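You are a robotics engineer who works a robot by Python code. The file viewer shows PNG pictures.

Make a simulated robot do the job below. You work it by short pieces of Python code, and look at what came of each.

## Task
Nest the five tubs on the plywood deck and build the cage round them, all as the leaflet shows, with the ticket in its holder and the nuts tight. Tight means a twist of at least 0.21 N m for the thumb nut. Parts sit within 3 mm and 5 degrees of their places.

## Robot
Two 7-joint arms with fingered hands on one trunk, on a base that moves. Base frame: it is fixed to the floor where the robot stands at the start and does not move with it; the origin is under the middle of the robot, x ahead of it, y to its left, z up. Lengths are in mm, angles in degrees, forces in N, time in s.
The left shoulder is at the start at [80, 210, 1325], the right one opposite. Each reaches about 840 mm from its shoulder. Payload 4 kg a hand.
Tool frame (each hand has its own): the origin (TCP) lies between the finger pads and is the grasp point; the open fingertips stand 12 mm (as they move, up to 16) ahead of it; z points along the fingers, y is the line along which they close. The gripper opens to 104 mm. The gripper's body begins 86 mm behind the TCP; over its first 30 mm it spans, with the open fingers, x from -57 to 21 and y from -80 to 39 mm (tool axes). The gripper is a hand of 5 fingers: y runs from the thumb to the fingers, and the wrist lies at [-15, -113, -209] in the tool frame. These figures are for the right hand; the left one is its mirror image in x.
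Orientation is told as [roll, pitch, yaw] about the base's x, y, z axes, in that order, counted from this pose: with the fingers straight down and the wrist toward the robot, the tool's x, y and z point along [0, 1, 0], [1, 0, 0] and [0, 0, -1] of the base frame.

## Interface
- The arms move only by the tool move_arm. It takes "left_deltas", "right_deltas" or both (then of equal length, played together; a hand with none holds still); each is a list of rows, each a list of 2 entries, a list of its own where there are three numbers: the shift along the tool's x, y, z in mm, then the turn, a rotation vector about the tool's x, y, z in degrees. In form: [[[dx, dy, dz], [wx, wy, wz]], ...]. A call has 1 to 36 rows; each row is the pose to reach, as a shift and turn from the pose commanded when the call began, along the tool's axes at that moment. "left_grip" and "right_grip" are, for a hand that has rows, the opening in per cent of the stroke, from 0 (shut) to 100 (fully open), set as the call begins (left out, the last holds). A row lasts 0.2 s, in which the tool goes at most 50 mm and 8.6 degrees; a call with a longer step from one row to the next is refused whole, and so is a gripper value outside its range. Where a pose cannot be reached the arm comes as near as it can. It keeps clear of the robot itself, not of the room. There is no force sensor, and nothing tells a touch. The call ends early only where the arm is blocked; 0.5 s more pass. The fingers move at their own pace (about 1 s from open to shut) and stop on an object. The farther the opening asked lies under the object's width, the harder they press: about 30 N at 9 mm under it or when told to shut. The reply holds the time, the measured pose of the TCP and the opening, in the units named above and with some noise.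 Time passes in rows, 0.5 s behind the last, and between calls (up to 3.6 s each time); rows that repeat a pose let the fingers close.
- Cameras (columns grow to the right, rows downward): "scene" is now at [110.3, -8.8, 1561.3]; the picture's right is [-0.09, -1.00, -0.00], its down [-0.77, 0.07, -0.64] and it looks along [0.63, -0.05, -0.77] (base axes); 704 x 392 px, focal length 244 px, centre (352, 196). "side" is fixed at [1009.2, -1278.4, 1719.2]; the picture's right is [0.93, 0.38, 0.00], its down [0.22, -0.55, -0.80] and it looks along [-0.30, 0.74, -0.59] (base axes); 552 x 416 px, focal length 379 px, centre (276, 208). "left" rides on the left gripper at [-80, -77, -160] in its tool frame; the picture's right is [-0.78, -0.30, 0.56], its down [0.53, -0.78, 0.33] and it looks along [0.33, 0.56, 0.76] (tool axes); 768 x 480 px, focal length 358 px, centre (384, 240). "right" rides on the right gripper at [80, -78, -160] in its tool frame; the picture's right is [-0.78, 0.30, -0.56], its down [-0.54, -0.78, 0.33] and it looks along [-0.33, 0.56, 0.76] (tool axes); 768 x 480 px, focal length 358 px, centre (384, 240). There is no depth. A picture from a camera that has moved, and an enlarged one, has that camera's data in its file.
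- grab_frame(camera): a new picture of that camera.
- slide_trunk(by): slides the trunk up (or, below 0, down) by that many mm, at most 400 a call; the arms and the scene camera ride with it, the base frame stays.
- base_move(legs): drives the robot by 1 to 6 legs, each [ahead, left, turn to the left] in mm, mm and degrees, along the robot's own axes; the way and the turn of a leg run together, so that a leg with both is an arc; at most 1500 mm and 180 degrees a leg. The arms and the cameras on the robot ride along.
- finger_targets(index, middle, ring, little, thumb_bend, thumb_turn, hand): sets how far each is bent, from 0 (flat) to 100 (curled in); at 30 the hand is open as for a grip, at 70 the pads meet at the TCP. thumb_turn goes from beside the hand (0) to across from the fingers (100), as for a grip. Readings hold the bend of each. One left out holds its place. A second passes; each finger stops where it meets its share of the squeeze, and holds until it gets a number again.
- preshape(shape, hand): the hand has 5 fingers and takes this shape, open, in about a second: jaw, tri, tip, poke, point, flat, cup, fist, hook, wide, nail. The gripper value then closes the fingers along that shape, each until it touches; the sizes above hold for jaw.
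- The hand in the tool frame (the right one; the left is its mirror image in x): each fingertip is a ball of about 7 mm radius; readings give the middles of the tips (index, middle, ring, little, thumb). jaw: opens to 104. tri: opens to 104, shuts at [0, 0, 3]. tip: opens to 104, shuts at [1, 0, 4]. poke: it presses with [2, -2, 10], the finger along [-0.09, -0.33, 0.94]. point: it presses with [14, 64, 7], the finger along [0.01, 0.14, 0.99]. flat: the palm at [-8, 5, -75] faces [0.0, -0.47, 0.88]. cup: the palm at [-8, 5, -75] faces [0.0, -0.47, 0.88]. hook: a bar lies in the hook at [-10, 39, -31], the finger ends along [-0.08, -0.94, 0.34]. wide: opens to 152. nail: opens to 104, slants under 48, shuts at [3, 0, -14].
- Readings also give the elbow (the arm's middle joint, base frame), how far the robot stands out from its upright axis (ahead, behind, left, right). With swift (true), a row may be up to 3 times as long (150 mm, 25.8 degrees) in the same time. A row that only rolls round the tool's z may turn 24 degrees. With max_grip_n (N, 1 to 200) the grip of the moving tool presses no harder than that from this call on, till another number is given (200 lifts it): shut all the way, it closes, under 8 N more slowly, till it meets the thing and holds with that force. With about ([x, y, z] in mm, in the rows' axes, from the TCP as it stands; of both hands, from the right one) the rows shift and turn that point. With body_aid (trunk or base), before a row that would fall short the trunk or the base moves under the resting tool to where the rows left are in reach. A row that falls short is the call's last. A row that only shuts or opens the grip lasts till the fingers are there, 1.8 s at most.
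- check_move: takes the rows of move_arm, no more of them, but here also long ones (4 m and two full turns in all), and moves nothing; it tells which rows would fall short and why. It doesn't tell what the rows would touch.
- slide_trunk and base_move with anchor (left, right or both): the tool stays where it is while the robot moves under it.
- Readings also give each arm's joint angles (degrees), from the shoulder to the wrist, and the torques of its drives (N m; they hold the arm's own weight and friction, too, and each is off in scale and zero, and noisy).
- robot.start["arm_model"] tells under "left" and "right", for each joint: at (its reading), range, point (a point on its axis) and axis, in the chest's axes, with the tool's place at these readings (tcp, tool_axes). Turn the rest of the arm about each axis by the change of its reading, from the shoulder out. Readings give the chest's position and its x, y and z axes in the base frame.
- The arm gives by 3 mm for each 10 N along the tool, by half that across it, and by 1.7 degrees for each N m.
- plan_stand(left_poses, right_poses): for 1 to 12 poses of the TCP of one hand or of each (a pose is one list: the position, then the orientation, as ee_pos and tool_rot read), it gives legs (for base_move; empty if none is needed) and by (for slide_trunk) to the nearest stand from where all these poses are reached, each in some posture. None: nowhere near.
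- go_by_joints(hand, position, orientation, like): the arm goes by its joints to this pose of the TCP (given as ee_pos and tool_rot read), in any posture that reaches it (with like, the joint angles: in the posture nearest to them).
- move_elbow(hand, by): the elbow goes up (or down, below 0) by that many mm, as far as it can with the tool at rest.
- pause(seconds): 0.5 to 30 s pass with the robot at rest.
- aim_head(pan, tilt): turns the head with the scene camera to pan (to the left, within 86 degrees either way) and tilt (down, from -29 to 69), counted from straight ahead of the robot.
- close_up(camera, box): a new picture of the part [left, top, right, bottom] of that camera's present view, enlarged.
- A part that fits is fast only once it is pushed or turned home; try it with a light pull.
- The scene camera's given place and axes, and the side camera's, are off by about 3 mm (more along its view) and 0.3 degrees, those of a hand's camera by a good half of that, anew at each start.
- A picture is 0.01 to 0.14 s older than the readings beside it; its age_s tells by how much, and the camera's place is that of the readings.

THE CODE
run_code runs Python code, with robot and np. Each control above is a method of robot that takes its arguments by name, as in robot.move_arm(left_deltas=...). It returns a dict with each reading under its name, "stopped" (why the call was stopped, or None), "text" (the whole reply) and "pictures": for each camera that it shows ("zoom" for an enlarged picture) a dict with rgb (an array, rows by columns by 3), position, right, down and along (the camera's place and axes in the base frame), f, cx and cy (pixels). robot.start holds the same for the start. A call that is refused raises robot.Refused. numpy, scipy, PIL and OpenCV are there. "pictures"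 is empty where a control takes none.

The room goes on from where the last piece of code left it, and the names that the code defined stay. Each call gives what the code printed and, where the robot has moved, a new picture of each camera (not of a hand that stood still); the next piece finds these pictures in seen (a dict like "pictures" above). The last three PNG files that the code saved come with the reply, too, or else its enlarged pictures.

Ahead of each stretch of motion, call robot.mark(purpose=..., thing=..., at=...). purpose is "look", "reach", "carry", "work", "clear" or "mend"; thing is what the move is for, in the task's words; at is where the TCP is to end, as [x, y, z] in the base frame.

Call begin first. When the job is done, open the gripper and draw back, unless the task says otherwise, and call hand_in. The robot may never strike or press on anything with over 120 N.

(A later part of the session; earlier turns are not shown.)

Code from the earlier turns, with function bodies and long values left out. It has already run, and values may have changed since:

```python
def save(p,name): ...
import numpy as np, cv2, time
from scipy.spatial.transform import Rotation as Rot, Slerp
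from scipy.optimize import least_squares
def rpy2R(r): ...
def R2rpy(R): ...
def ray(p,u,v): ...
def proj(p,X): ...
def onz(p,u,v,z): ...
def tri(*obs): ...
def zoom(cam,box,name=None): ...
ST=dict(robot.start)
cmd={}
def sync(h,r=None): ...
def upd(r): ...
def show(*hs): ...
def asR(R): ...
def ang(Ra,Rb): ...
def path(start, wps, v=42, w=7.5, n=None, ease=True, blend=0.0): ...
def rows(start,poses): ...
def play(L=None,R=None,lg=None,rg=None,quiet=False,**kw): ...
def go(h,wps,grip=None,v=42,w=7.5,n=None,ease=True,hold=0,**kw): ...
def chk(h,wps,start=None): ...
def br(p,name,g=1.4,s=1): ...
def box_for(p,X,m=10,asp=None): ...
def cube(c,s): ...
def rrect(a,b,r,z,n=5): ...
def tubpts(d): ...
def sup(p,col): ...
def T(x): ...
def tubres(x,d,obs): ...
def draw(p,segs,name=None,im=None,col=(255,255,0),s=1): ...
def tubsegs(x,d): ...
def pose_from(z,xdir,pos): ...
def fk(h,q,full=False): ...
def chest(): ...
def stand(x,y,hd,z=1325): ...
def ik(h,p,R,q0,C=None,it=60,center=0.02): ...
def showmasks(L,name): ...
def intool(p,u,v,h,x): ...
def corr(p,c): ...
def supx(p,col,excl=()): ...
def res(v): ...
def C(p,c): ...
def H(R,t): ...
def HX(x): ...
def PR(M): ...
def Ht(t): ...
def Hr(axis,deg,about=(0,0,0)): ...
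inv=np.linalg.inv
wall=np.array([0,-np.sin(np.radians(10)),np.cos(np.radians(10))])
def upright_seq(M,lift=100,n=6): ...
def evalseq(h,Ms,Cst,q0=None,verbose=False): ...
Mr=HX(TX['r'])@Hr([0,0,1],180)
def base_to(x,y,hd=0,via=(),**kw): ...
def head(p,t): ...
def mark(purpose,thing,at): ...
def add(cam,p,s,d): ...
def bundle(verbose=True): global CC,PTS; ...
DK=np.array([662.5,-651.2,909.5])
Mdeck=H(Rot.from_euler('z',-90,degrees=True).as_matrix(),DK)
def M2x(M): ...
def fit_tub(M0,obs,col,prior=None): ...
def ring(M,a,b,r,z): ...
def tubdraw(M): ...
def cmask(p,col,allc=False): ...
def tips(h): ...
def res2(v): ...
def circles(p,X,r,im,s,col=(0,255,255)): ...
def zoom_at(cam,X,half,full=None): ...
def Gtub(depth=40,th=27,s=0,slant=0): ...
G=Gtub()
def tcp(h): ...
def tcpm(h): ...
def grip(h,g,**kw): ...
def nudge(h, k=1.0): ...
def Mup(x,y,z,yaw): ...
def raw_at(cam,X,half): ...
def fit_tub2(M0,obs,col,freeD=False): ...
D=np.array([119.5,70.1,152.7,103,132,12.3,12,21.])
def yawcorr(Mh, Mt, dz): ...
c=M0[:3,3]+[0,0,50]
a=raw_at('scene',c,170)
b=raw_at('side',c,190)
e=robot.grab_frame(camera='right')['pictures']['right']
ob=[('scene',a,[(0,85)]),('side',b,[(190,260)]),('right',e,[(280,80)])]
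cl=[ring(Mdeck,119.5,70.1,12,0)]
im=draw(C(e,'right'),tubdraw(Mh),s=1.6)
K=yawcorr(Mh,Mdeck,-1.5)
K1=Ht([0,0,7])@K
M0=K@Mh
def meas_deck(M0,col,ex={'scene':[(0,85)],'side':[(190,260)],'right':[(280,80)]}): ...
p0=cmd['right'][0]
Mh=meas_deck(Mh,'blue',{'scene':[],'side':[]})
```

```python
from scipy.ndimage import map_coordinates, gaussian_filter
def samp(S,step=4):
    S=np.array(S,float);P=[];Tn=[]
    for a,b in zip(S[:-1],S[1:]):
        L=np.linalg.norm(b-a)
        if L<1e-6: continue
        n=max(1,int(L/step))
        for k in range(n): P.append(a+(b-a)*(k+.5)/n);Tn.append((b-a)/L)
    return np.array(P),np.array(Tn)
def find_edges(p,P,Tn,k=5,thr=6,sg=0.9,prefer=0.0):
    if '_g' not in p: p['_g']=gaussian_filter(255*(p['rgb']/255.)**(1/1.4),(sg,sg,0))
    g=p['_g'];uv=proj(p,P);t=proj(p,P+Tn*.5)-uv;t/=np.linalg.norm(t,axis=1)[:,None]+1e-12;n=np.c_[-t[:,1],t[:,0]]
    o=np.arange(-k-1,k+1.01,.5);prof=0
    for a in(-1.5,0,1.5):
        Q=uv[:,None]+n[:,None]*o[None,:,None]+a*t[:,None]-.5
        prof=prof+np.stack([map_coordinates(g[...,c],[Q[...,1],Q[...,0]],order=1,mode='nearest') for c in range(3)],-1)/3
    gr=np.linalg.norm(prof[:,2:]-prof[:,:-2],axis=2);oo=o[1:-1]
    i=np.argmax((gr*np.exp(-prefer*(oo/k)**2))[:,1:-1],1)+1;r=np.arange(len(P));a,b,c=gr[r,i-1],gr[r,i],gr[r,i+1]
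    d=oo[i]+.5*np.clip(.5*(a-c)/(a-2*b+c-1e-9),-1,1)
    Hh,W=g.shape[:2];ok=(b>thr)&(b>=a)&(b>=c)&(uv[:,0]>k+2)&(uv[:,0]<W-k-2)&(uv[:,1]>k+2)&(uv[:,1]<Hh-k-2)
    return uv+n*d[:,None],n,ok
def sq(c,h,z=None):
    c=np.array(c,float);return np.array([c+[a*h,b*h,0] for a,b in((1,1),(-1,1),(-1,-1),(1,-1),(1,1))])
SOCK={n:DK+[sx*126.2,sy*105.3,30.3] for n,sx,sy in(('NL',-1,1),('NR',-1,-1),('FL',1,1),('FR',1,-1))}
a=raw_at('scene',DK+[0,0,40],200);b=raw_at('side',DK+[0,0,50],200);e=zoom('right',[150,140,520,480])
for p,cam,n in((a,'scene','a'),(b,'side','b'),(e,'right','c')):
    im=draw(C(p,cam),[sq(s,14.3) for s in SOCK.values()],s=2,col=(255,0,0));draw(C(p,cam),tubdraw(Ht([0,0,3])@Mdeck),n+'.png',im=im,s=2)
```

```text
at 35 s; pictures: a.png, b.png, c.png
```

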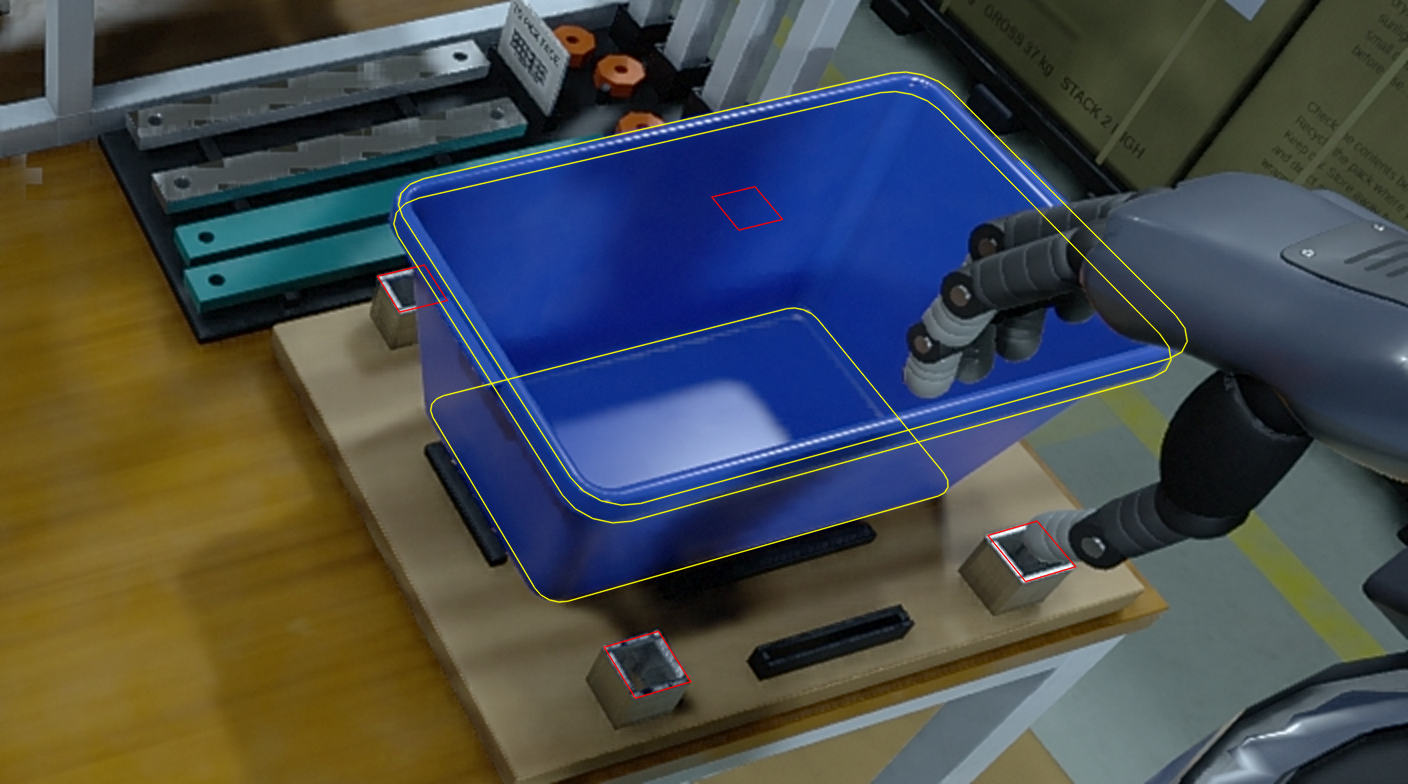

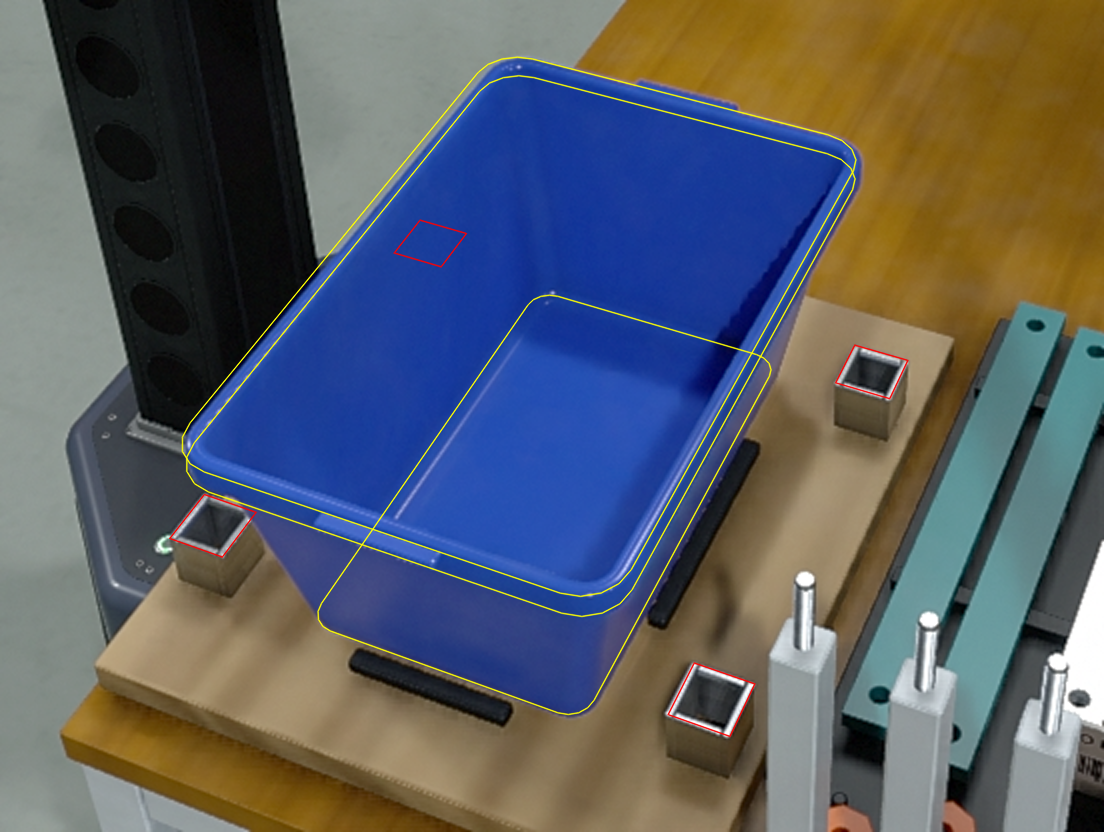

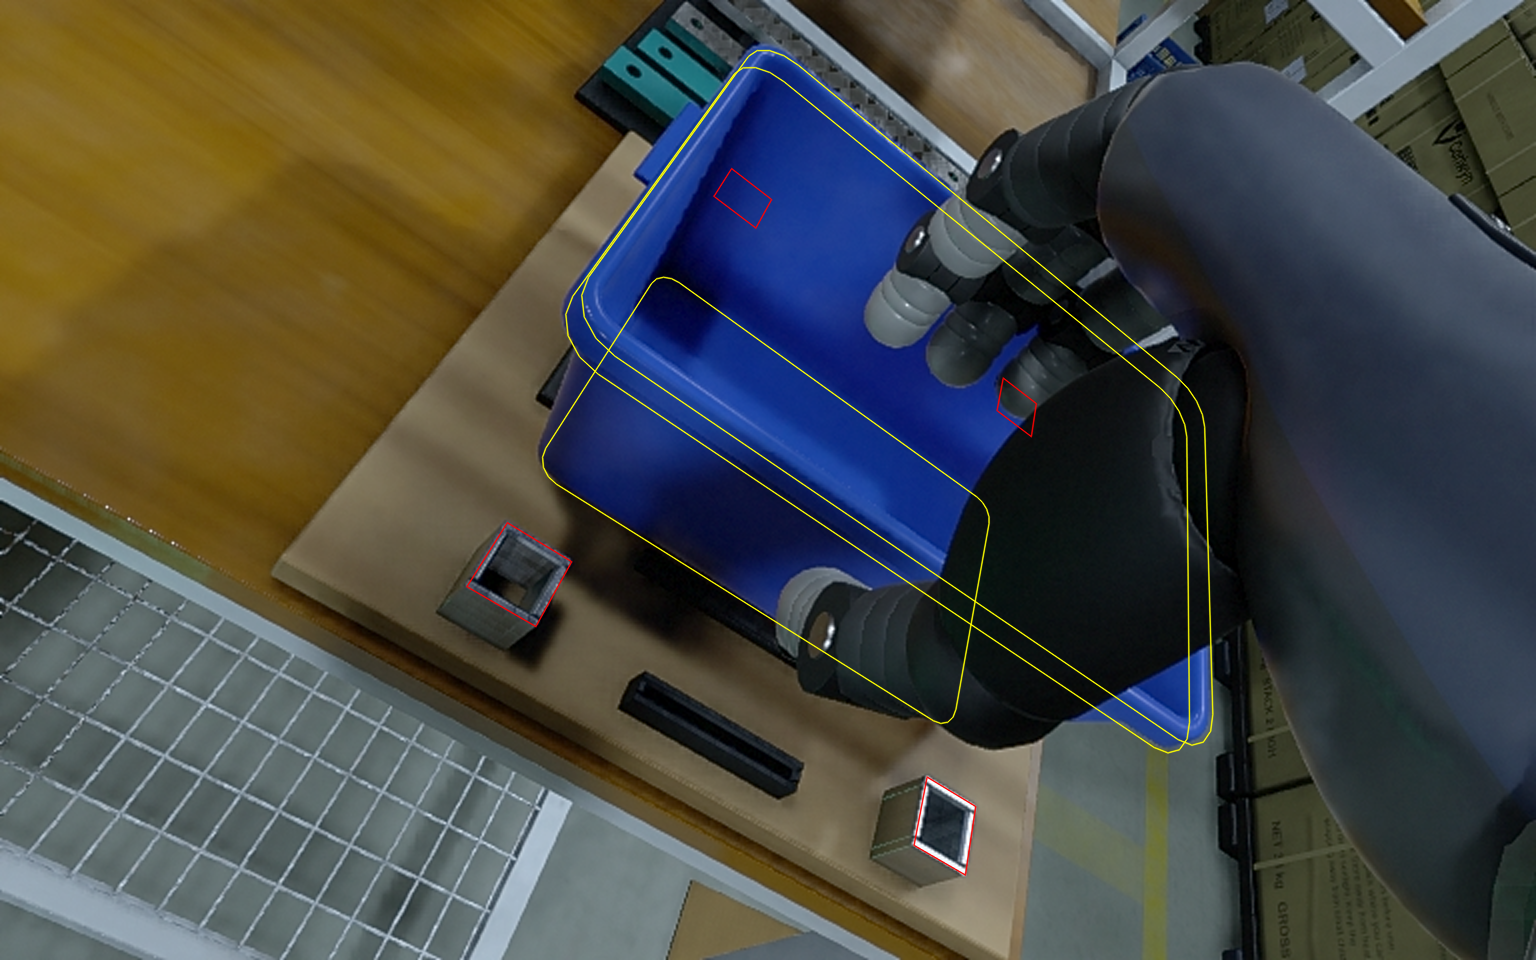

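```python
def stack_fit(obs,col,z0,show=True):
    oo=[(C(p,c),supx(p,col,ex)) for c,p,ex in obs]
    def res(v):
        M=Mup(DK[0]+v[0],DK[1]+v[1],z0+v[3],v[2]);return np.r_[tubres(M2x(M),D+v[4:],oo),v[3]*.5,v[4:]*.4]
    f=least_squares(res,np.zeros(12),loss='soft_l1');print('dx,dy,yaw,dz',np.round(f.x[:4],2).tolist(),D+f.x[4:],np.median(abs(f.fun)).round(2));return f.x
stack_fit([('scene',a,[(320,30)]),('side',b,[]),('right',e,[(310,110)])],'blue',912.5)
mark('look','purple tub',cmd['right'][0])
head(-86,38);p1=robot.grab_frame(camera='scene')['pictures']['scene'];br(p1,'a.png',s=1.8,g=1.6)
head(86,38);p2=robot.grab_frame(camera='scene')['pictures']['scene'];br(p2,'b.png',s=1.8,g=1.6)
```

```text
dx,dy,yaw,dz [1.98, 1.12, -0.12, -0.8] [120.5  70.3 155.3 103.4 131.3   8.6  14.6  23.2] 0.51
at 39 s; pictures: scene, side, a.png, b.png
```

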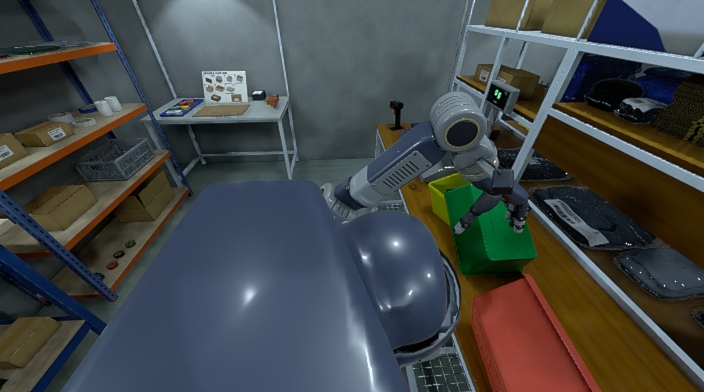

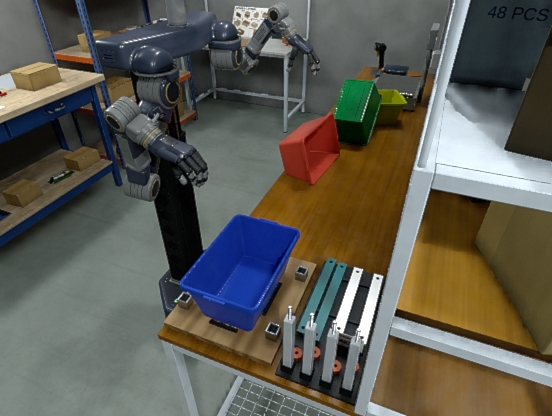

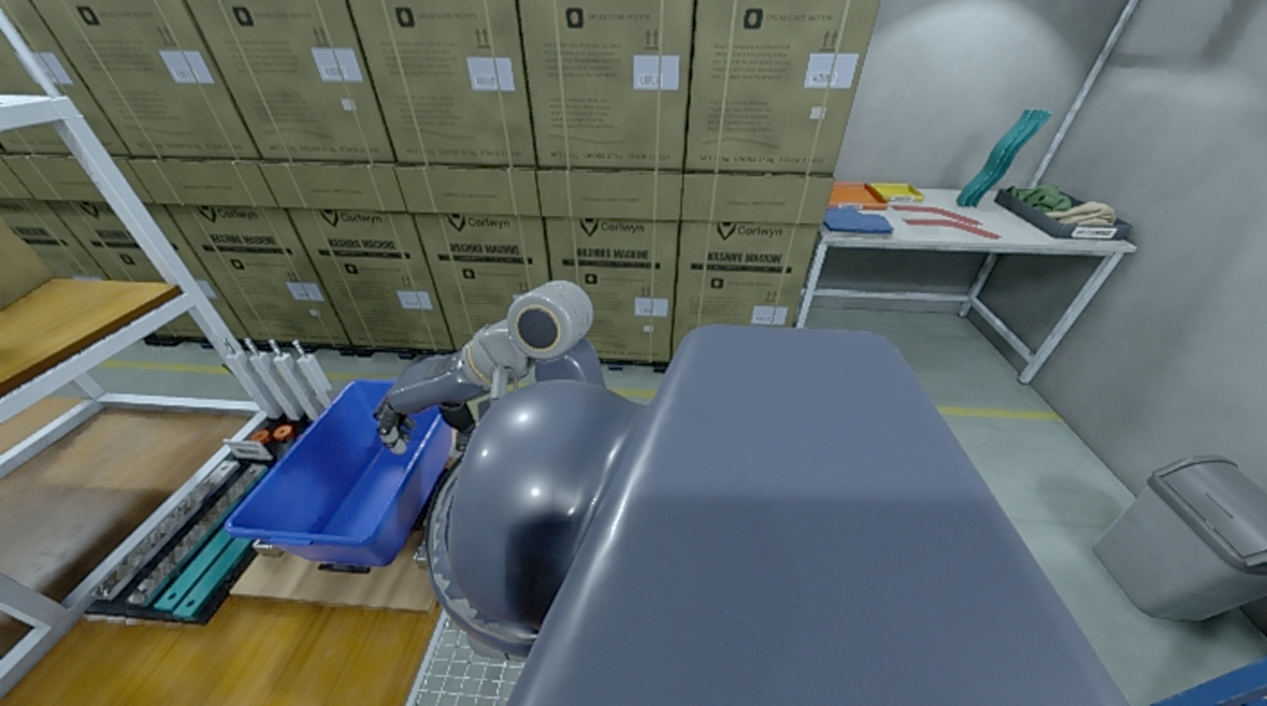

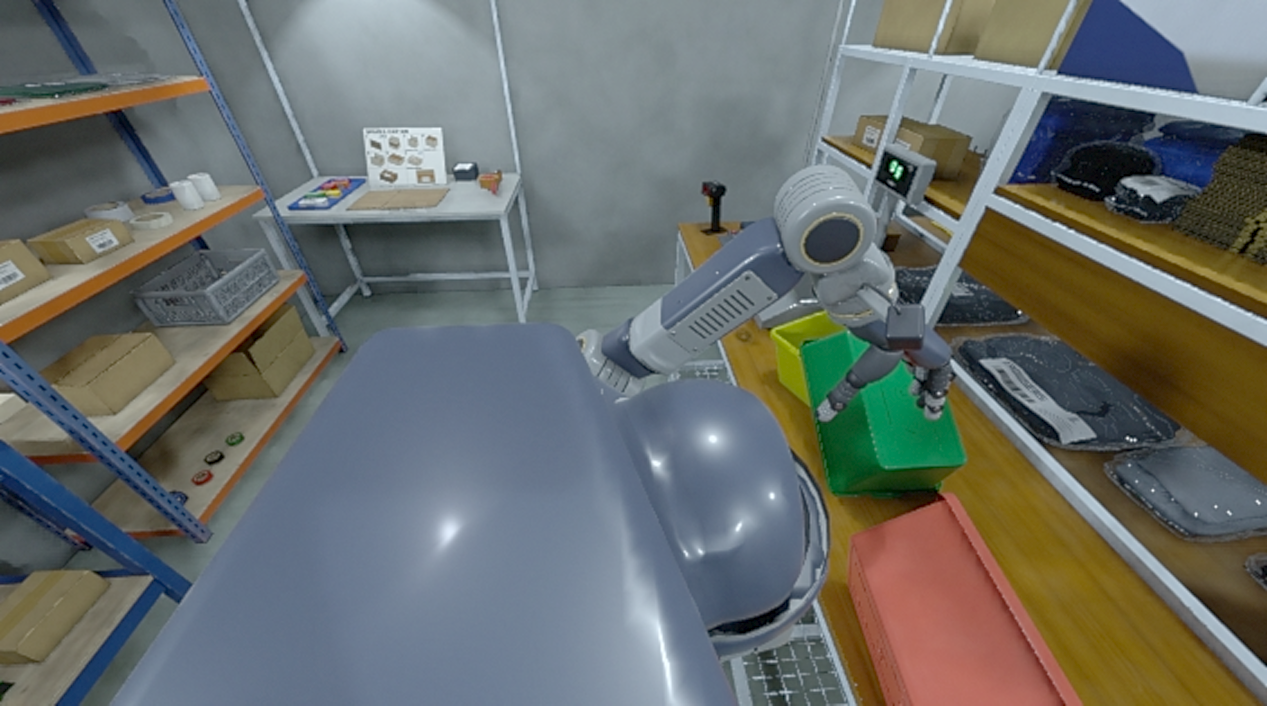

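```python
mark('look','red tub',cmd['left'][0])
head(15,52)
a=raw_at('scene',[590,100,980],170);b=raw_at('side',[590,100,980],170);e=robot.grab_frame(camera='left')['pictures']['left']
Mr=fit_tub2(Mr,[('scene',a,[]),('side',b,[]),('left',e,[(280,80)])],'red');print(np.round(Mr,3).tolist())
draw(C(a,'scene'),tubdraw(Mr),'a.png',s=1.4);draw(C(b,'side'),tubdraw(Mr),'b.png',s=1.4);draw(C(e,'left'),tubdraw(Mr),'c.png',s=1.4)
def upright_air(M,G,dp,n=5):
    tilt=np.degrees(np.arccos(M[2,2]));P=(M@G)[:3,3];out=[]
    for k in range(1,n+1):
        u=k/n;out.append(Ht(np.array(dp)*[u,u,min(1,u*1.5)])@Hr(M[:3,0],tilt*u,P)@M)
    return out
sr=[Ht([0,0,70])@Mr@Ht(wall*60),Mr@Ht(wall*60),Mr]+upright_air(Mr,G,[30,60,110])
evalseq('left',[m@G for m in sr],chest(),verbose=True)
for x,y in[(0,-650),(0,-750),(50,-750),(50,-850),(100,-900),(-50,-650)]:
    print(x,y,evalseq('left',[Ht([0,0,z])@Mdeck@G for z in(150,100,40)],stand(x,y,0)))
```

```text
fit red [528.3 113.7 955.8] euler [-2.2 75.5 -8.8] median 0.44 camshift [ 0.6 -0.6 -0.6 -0.4  2.  -0.1 -4.8  2.8  0.7] 
[[-0.116, 0.247, 0.962, 528.288], [-0.993, -0.038, -0.11, 113.709], [0.01, -0.968, 0.25, 955.805], [0.0, 0.0, 0.0, 1.0]]
[ 652.5  100.5 1160.2] [-0.7 38.5 -7.1] q [  42.8   94.9  -82.    72.4   93.4 -100.4   23.7] err 0.0 0.0 elbow [ 449.7  279.  1347.4] wrist [ 695.8  112.7 1394.4]
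[ 652.5  100.5 1090.2] [-0.7 38.5 -7.1] q [ 43.5  89.3 -89.3  74.   90.2 -91.8  23.8] err 0.0 0.0 elbow [ 447.5  282.2 1320.8] wrist [ 695.8  112.7 1324.4]
[ 598.2  106.6 1065.3] [-0.7 38.5 -7.1] q [ 52.5  87.7 -92.9  88.2  89.  -88.2  29.2] err 0.0 0.0 elbow [ 410.7  311.  1313.7] wrist [ 641.5  118.8 1299.5]
[ 604.2  118.6 1098.3] [-0.6 23.4 -6.9] q [ 63.2  89.3 -87.2 101.   83.2 -81.1  31.6] err 0.0 0.0 elbow [ 361.3  337.9 1319.6] wrist [ 585.4  138.1 1335.3]
[ 610.2  130.6 1131.3] [-0.6  8.3 -6.7] q [ 73.7  86.8 -81.  111.6  75.8 -74.8  32. ] err 0.0 0.0 elbow [ 309.2  354.1 1304.3] wrist [ 530.8  157.1 1354.6]
[ 616.2  142.6 1164.3] [-0.5 -6.8 -6.6] q [ 83.1  79.5 -75.2 119.8  67.7 -69.1  29.2] err 0.0 0.0 elbow [ 260.1  355.6 1264.8] wrist [ 481.7  175.2 1358.6]
[ 622.2  154.6 1175.3] [ -0.6 -21.9  -6.4] q [ 92.5  63.5 -74.5 125.8  56.7 -61.1  20.1] err 0.0 0.0 elbow [ 213.   326.2 1185.6] wrist [ 442.   192.2 1327. ]
[ 628.2  166.6 1175.3] [ -0.7 -37.   -6.3] q [103.   36.4 -75.  127.2  53.  -53.9  -5.1] err 0.0 0.0 elbow [ 186.2  226.  1079.7] wrist [ 415.   207.5 1274. ]
0 -650 (np.float64(0.0), np.float64(30.0))
0 -750 (np.float64(0.0), np.float64(35.0))
50 -750 (np.float64(0.0), np.float64(25.3))
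50 -850 (np.float64(0.0), np.float64(18.7))
100 -900 (np.float64(0.0), np.float64(7.6))
-50 -650 (np.float64(0.0), np.float64(38.6))
at 41 s; pictures: scene, side, a.png, b.png, c.png
```

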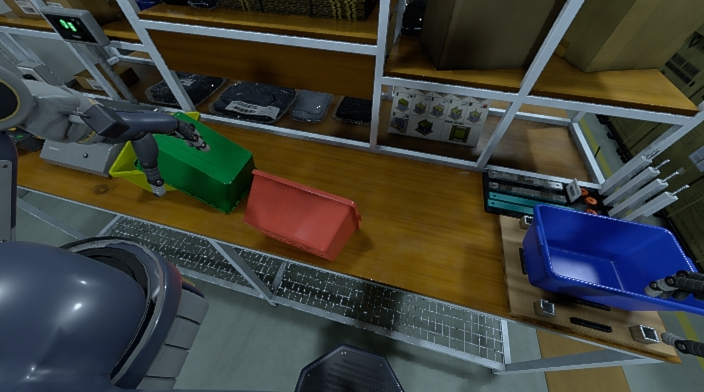

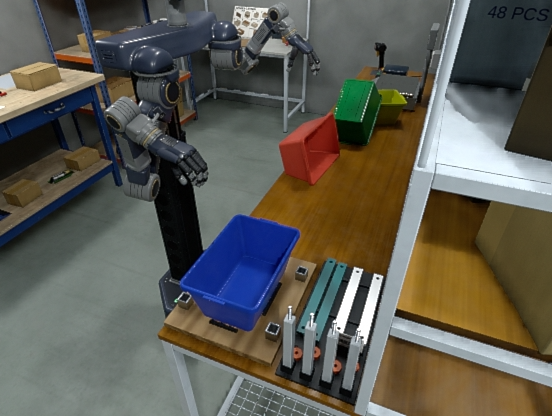

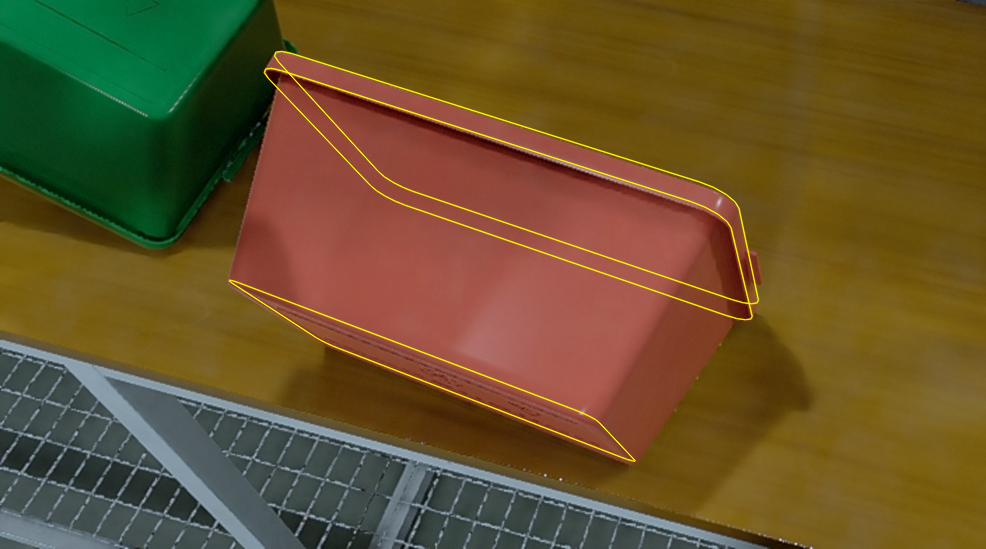

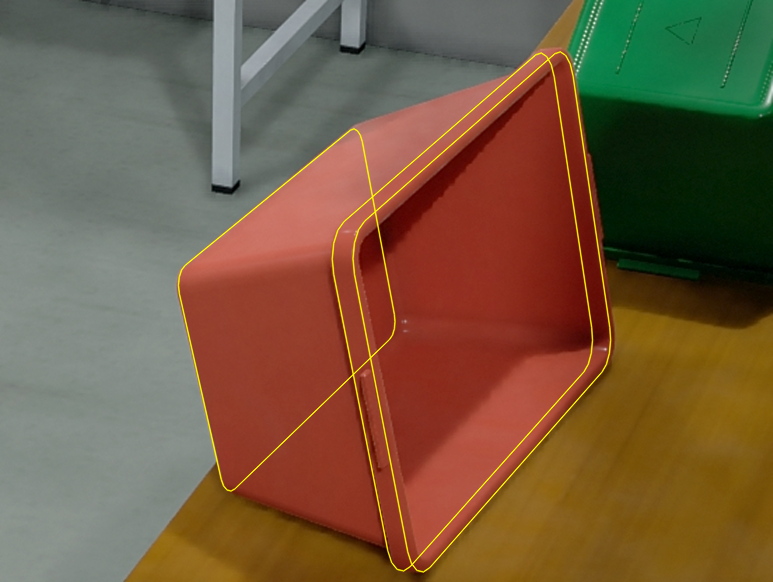

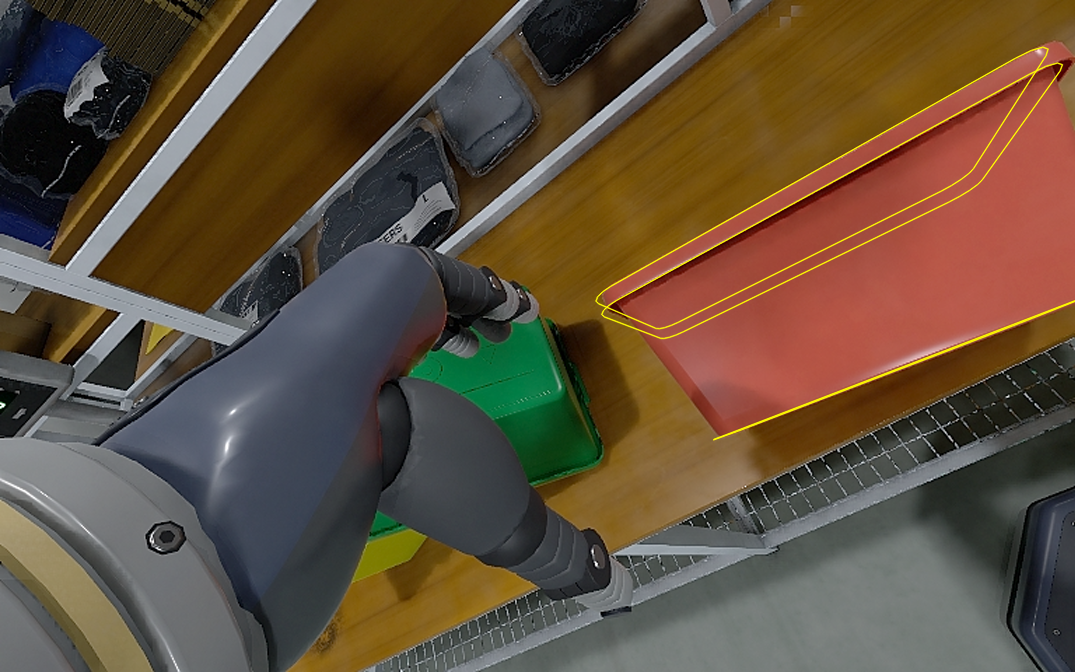

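```python
mark('reach','red tub',(Mr@G)[:3,3])
sync('left')
A=Ht([0,0,75])@Mr@Ht(wall*60)@G;B=Mr@Ht(wall*60)@G
go('left',[([610,150,1215],[0,22,-4]),PR(A),PR(B)],grip=65)
nudge('left',.7)
e=robot.grab_frame(camera='left')['pictures']['left'];draw(C(e,'left'),tubdraw(Mr),'a.png',s=1.5)
```

```text
left pos [651.9, 100.6, 1090.3] rot [-0.4, 38.8, -7.0] w 70.1 | cmd [ 652.5  100.5 1090.2] [-0.7 38.5 -7.1] q [44.1, 84.3, -83.2, 75.2, 83.7, -96.4, 23.9] elbow [444.0, 280.2, 1301.0]
at 44 s; pictures: scene, left, side, a.png
```

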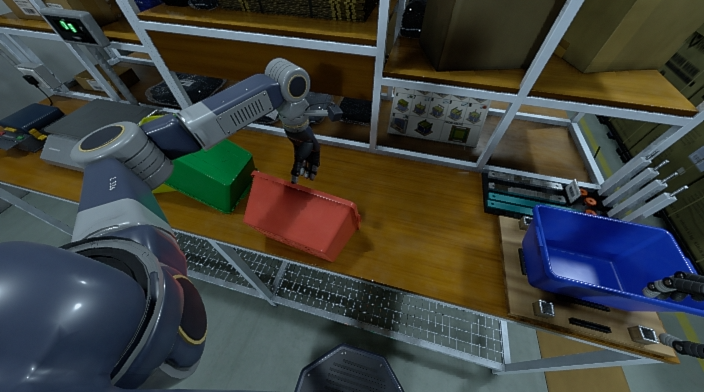

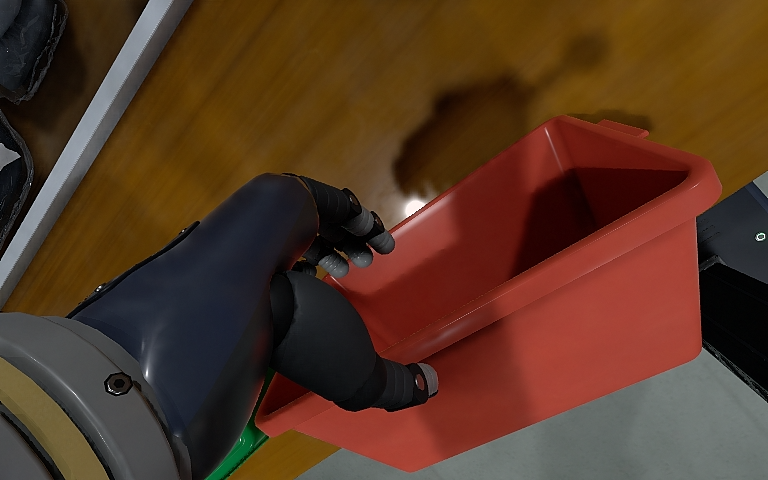

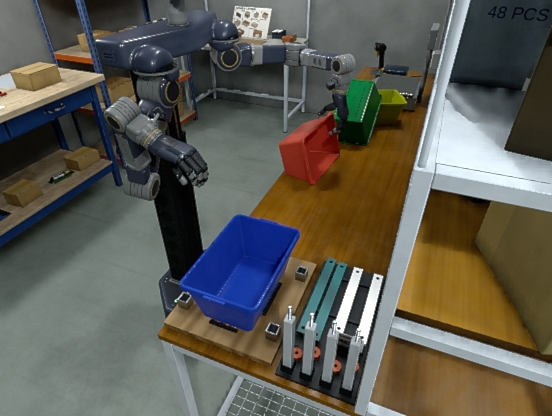

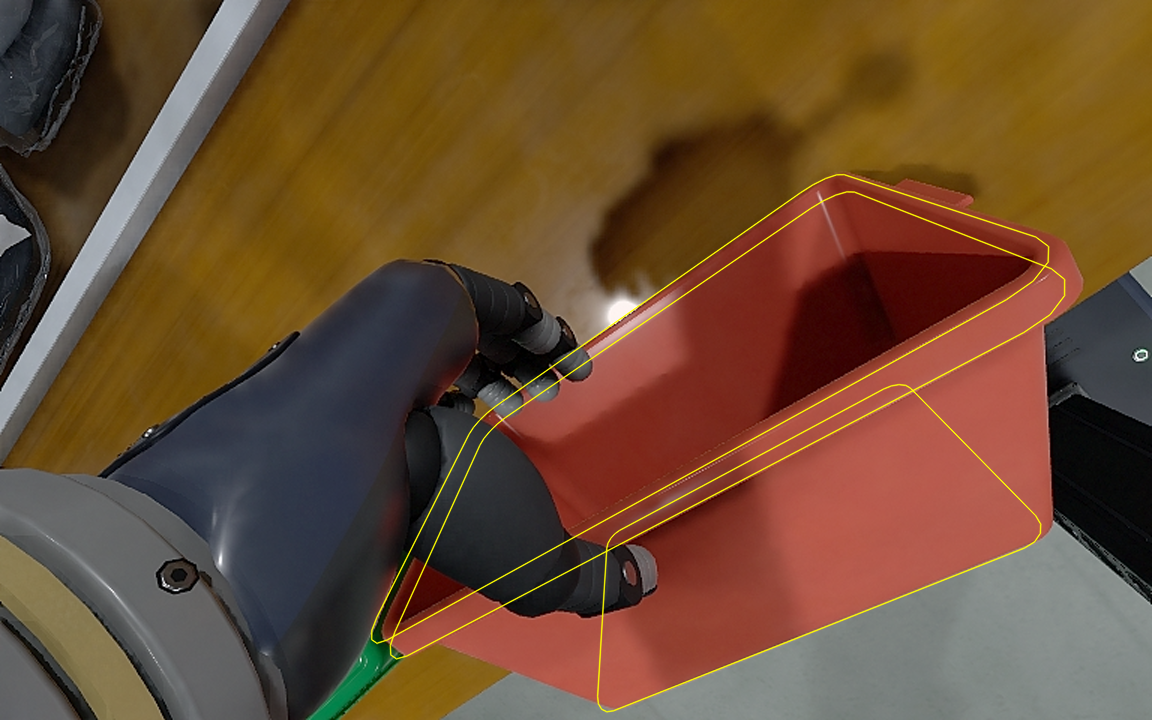

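```python
go('left',[PR(Ht([0,-2,1])@Mr@G)],v=22)
grip('left',0);print(ST['left_bend'],ST['left_fingertips'])
mark('carry','red tub',(Ht([0,0,45])@Mdeck@G)[:3,3])
ua=upright_air(Ht([0,-2,1])@Mr,G,[75,-60,125])
ua=[Hr([0,0,1],-5*(i+1)/5,(m@G)[:3,3])@m for i,m in enumerate(ua)]
go('left',[PR(m@G) for m in ua],v=30,w=5.5)
print(ST['left_bend'],ST['left_fingertips'])
```

```text
left pos [598.0, 103.4, 1066.5] rot [-1.0, 38.5, -7.3] w 70.1 | cmd [ 598.2  104.6 1066.3] [-0.7 38.5 -7.1] q [53.1, 81.1, -86.0, 89.3, 82.4, -94.7, 29.1] elbow [409.0, 309.9, 1277.6]
left pos [597.4, 103.2, 1067.5] rot [-1.6, 39.3, -7.9] w 0.0 | cmd [ 598.2  104.6 1066.3] [-0.7 38.5 -7.1] q [52.8, 81.0, -85.9, 88.6, 83.0, -95.2, 28.6] elbow [409.9, 306.1, 1278.0]
[71.0, 72.0, 71.0, 71.0, 67.0, 100.0] [[-6.1, 1.8, 3.5], [11.5, 1.4, 1.8], [27.6, 2.0, 0.6], [44.3, 6.3, -11.6], [-0.8, -10.0, 1.9]]
left pos [674.1, 45.1, 1192.1] rot [-0.9, -37.3, -10.8] w 0.0 | cmd [ 673.2   44.6 1191.3] [ -0.7 -37.  -11.3] q [77.2, 59.1, -85.0, 128.9, 23.1, -50.7, 43.1] elbow [284.2, 313.3, 1168.8]
[70.0, 72.0, 72.0, 72.0, 68.0, 100.0] [[-6.4, 2.9, 3.7], [11.5, 1.4, 1.8], [27.4, 0.3, -0.4], [41.7, 3.7, -12.8], [-0.1, -9.0, 2.0]]
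at 51 s; pictures: scene, left, side
```

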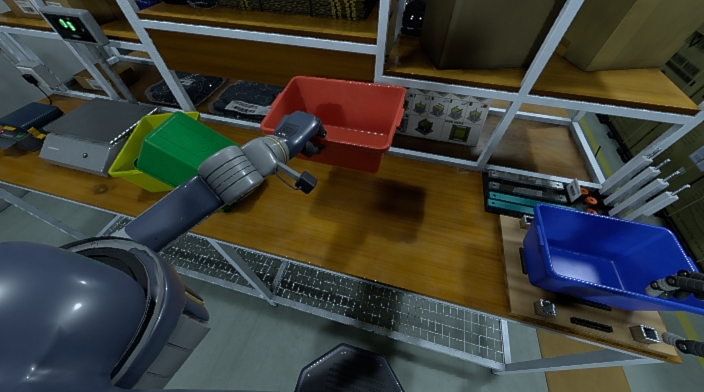

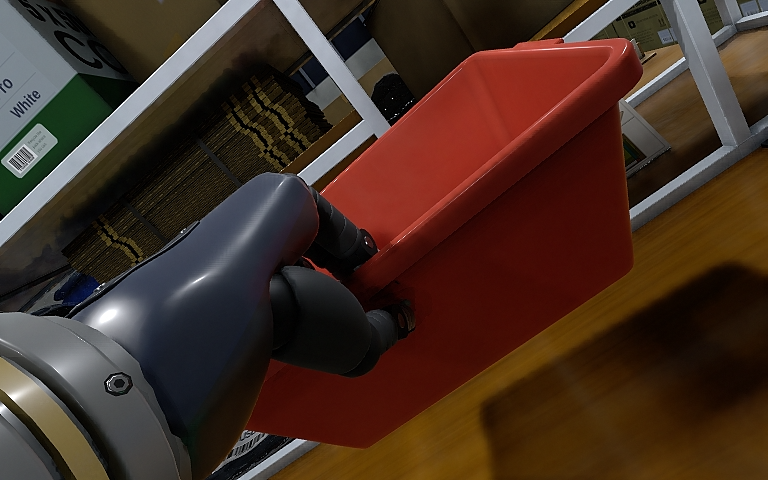

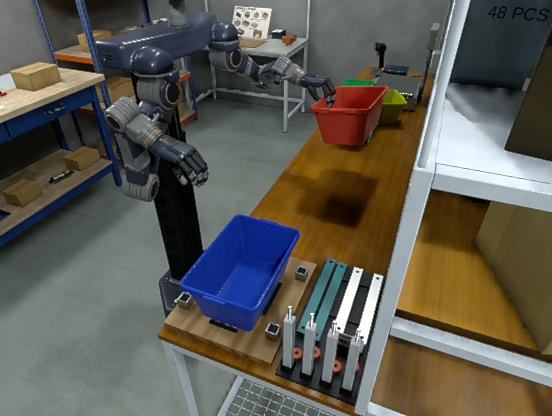

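```python
base_to(55,-770);head(10,52)
M0=tcp('left')@inv(G)
Mh=meas_deck(M0,'red',{'scene':[(90,170)],'side':[(190,260)],'left':[(100,260)]})
show()
```

```text
[[np.float64(-110.6), np.float64(-621.5), 0.4]] -> [54.7, -768.7, 0.2] stopped None
fit red [ 664.3 -579.6 1105.4] euler [-2.9 -7.6 -4. ] median 0.37 camshift [ 2.6 -0.2 -0.2  0.7  1.6 -0.  -3.5  1.4 -1.2] 
left pos [562.8, -567.3, 1191.9] rot [-1.0, -37.3, -10.5] w 0.0 | cmd [ 564.1 -564.4 1190.8] [ -1.2 -37.2 -10.4] q [77.1, 59.2, -84.9, 128.9, 23.3, -50.8, 43.1] elbow [171.8, -301.6, 1168.0]
right pos [364.9, -1171.6, 1170.4] rot [-0.2, -15.2, 5.3] w 46.9 | cmd [  364.8 -1170.5  1168.6] [ -0.3 -15.1   5.3] q [94.3, 33.4, -21.6, 126.4, 72.3, -111.2, -21.8] elbow [118.5, -1123.7, 1063.5]
at 56 s; pictures: scene, right, left, side, a.png, b.png, c.png
```

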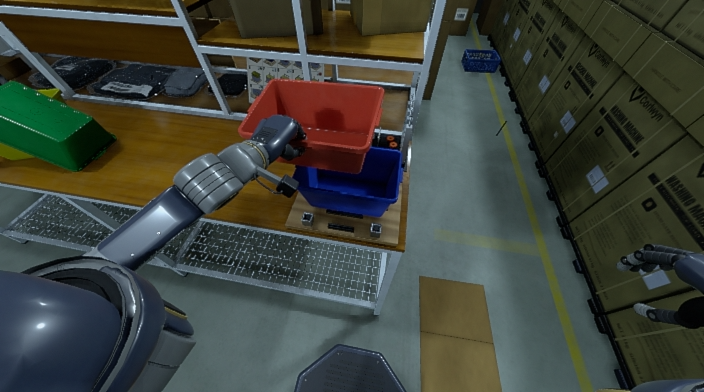

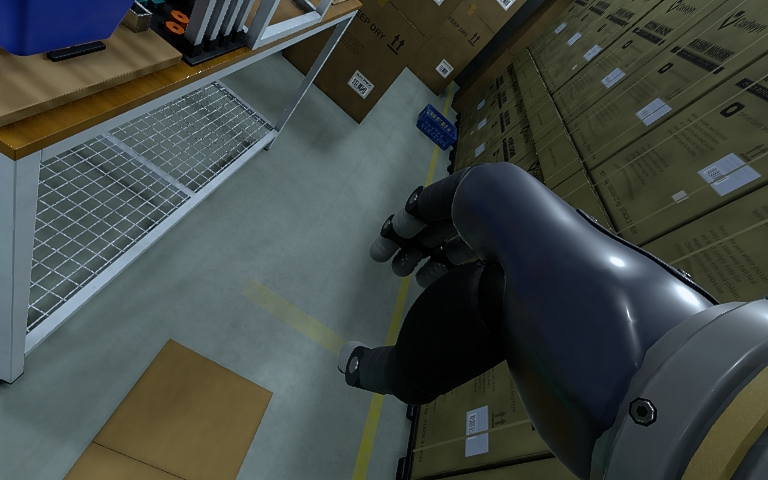

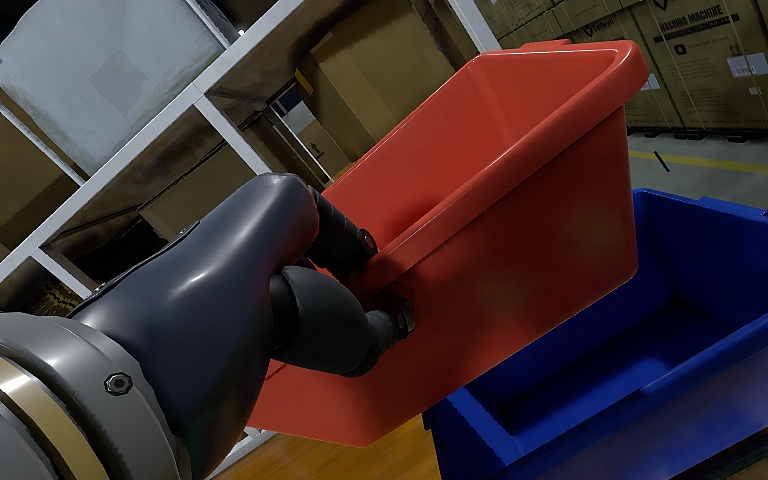

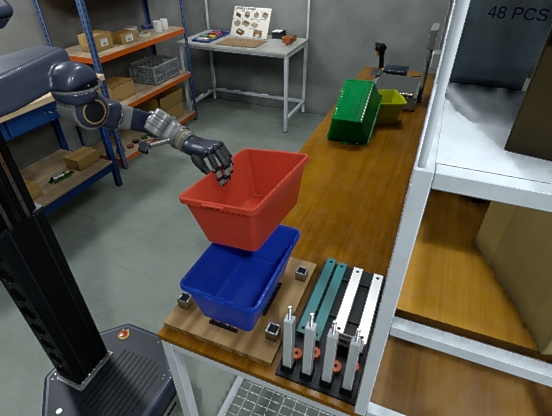

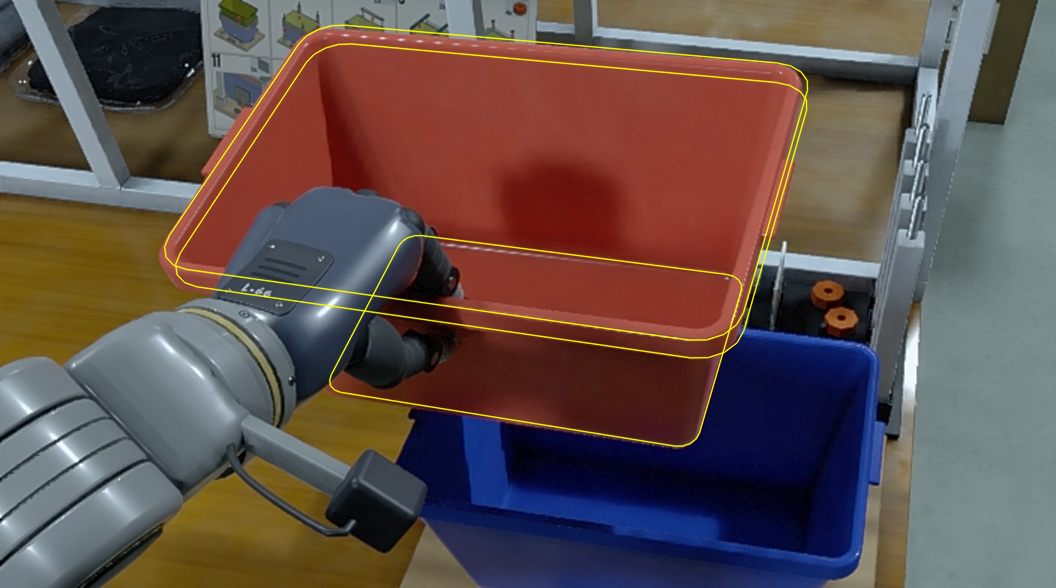

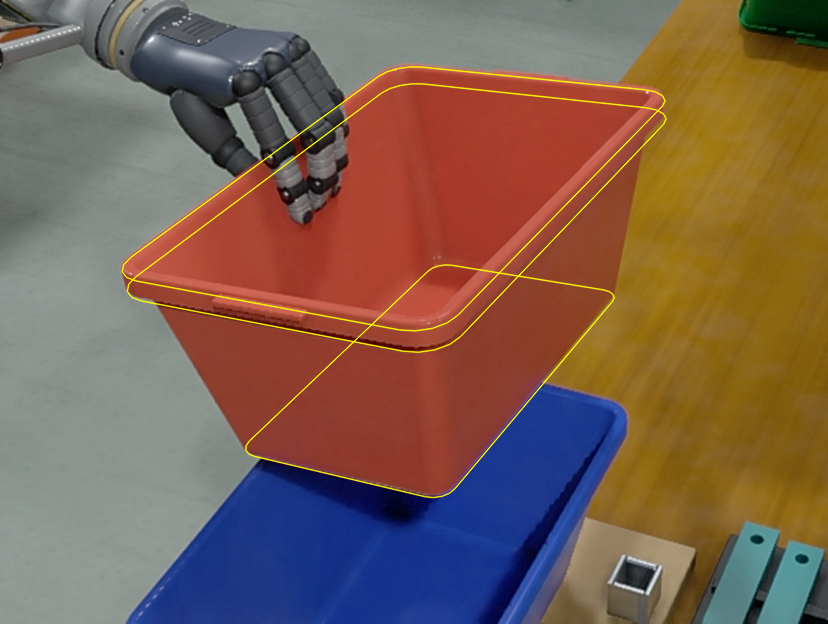

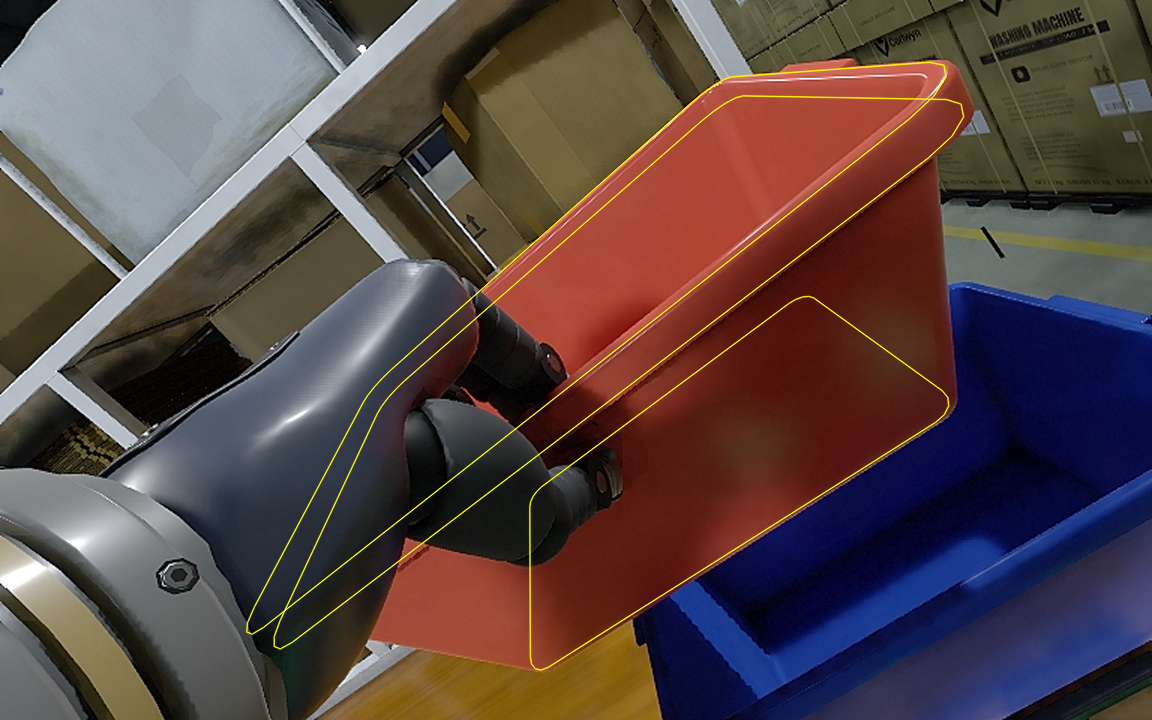

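```python
D=np.array([120.5,70.3,154.8,103.4,131.5,11,14,23.])
MS=Mup(DK[0]+1.2,DK[1]+.6,912,0)   # where the blue tub stands (model frame)
Gh=inv(Mh)@tcp('left')
lev=Hr([0,0,1],2,MS[:3,3])@MS
go('left',[PR(Ht([0,5,160])@lev@Gh),PR(Ht([0,0,125])@lev@Gh),PR(Ht([0,0,95])@lev@Gh)],v=24,w=4)
Mh=meas_deck(tcp('left')@inv(Gh),'red',{'scene':[(20,170)],'side':[(50,260)],'left':[(20,260)]})
```

```text
left pos [574.4, -652.6, 1106.5] rot [1.3, -29.3, -5.7] w 0.0 | cmd [ 574.7 -650.3 1105.2] [  1.1 -29.4  -5.5] q [51.5, 51.4, -92.8, 120.7, -2.5, -71.0, 60.0] elbow [265.7, -358.2, 1138.1]
fit red [ 666.  -648.2 1006.6] euler [ 0.7 -0.9  1.5] median 0.35 camshift [ 0.9  0.2 -4.   1.3 -0.1 -0.   0.   2.4  0.2]
at 59 s; pictures: scene, left, side, a.png, b.png, c.png
```

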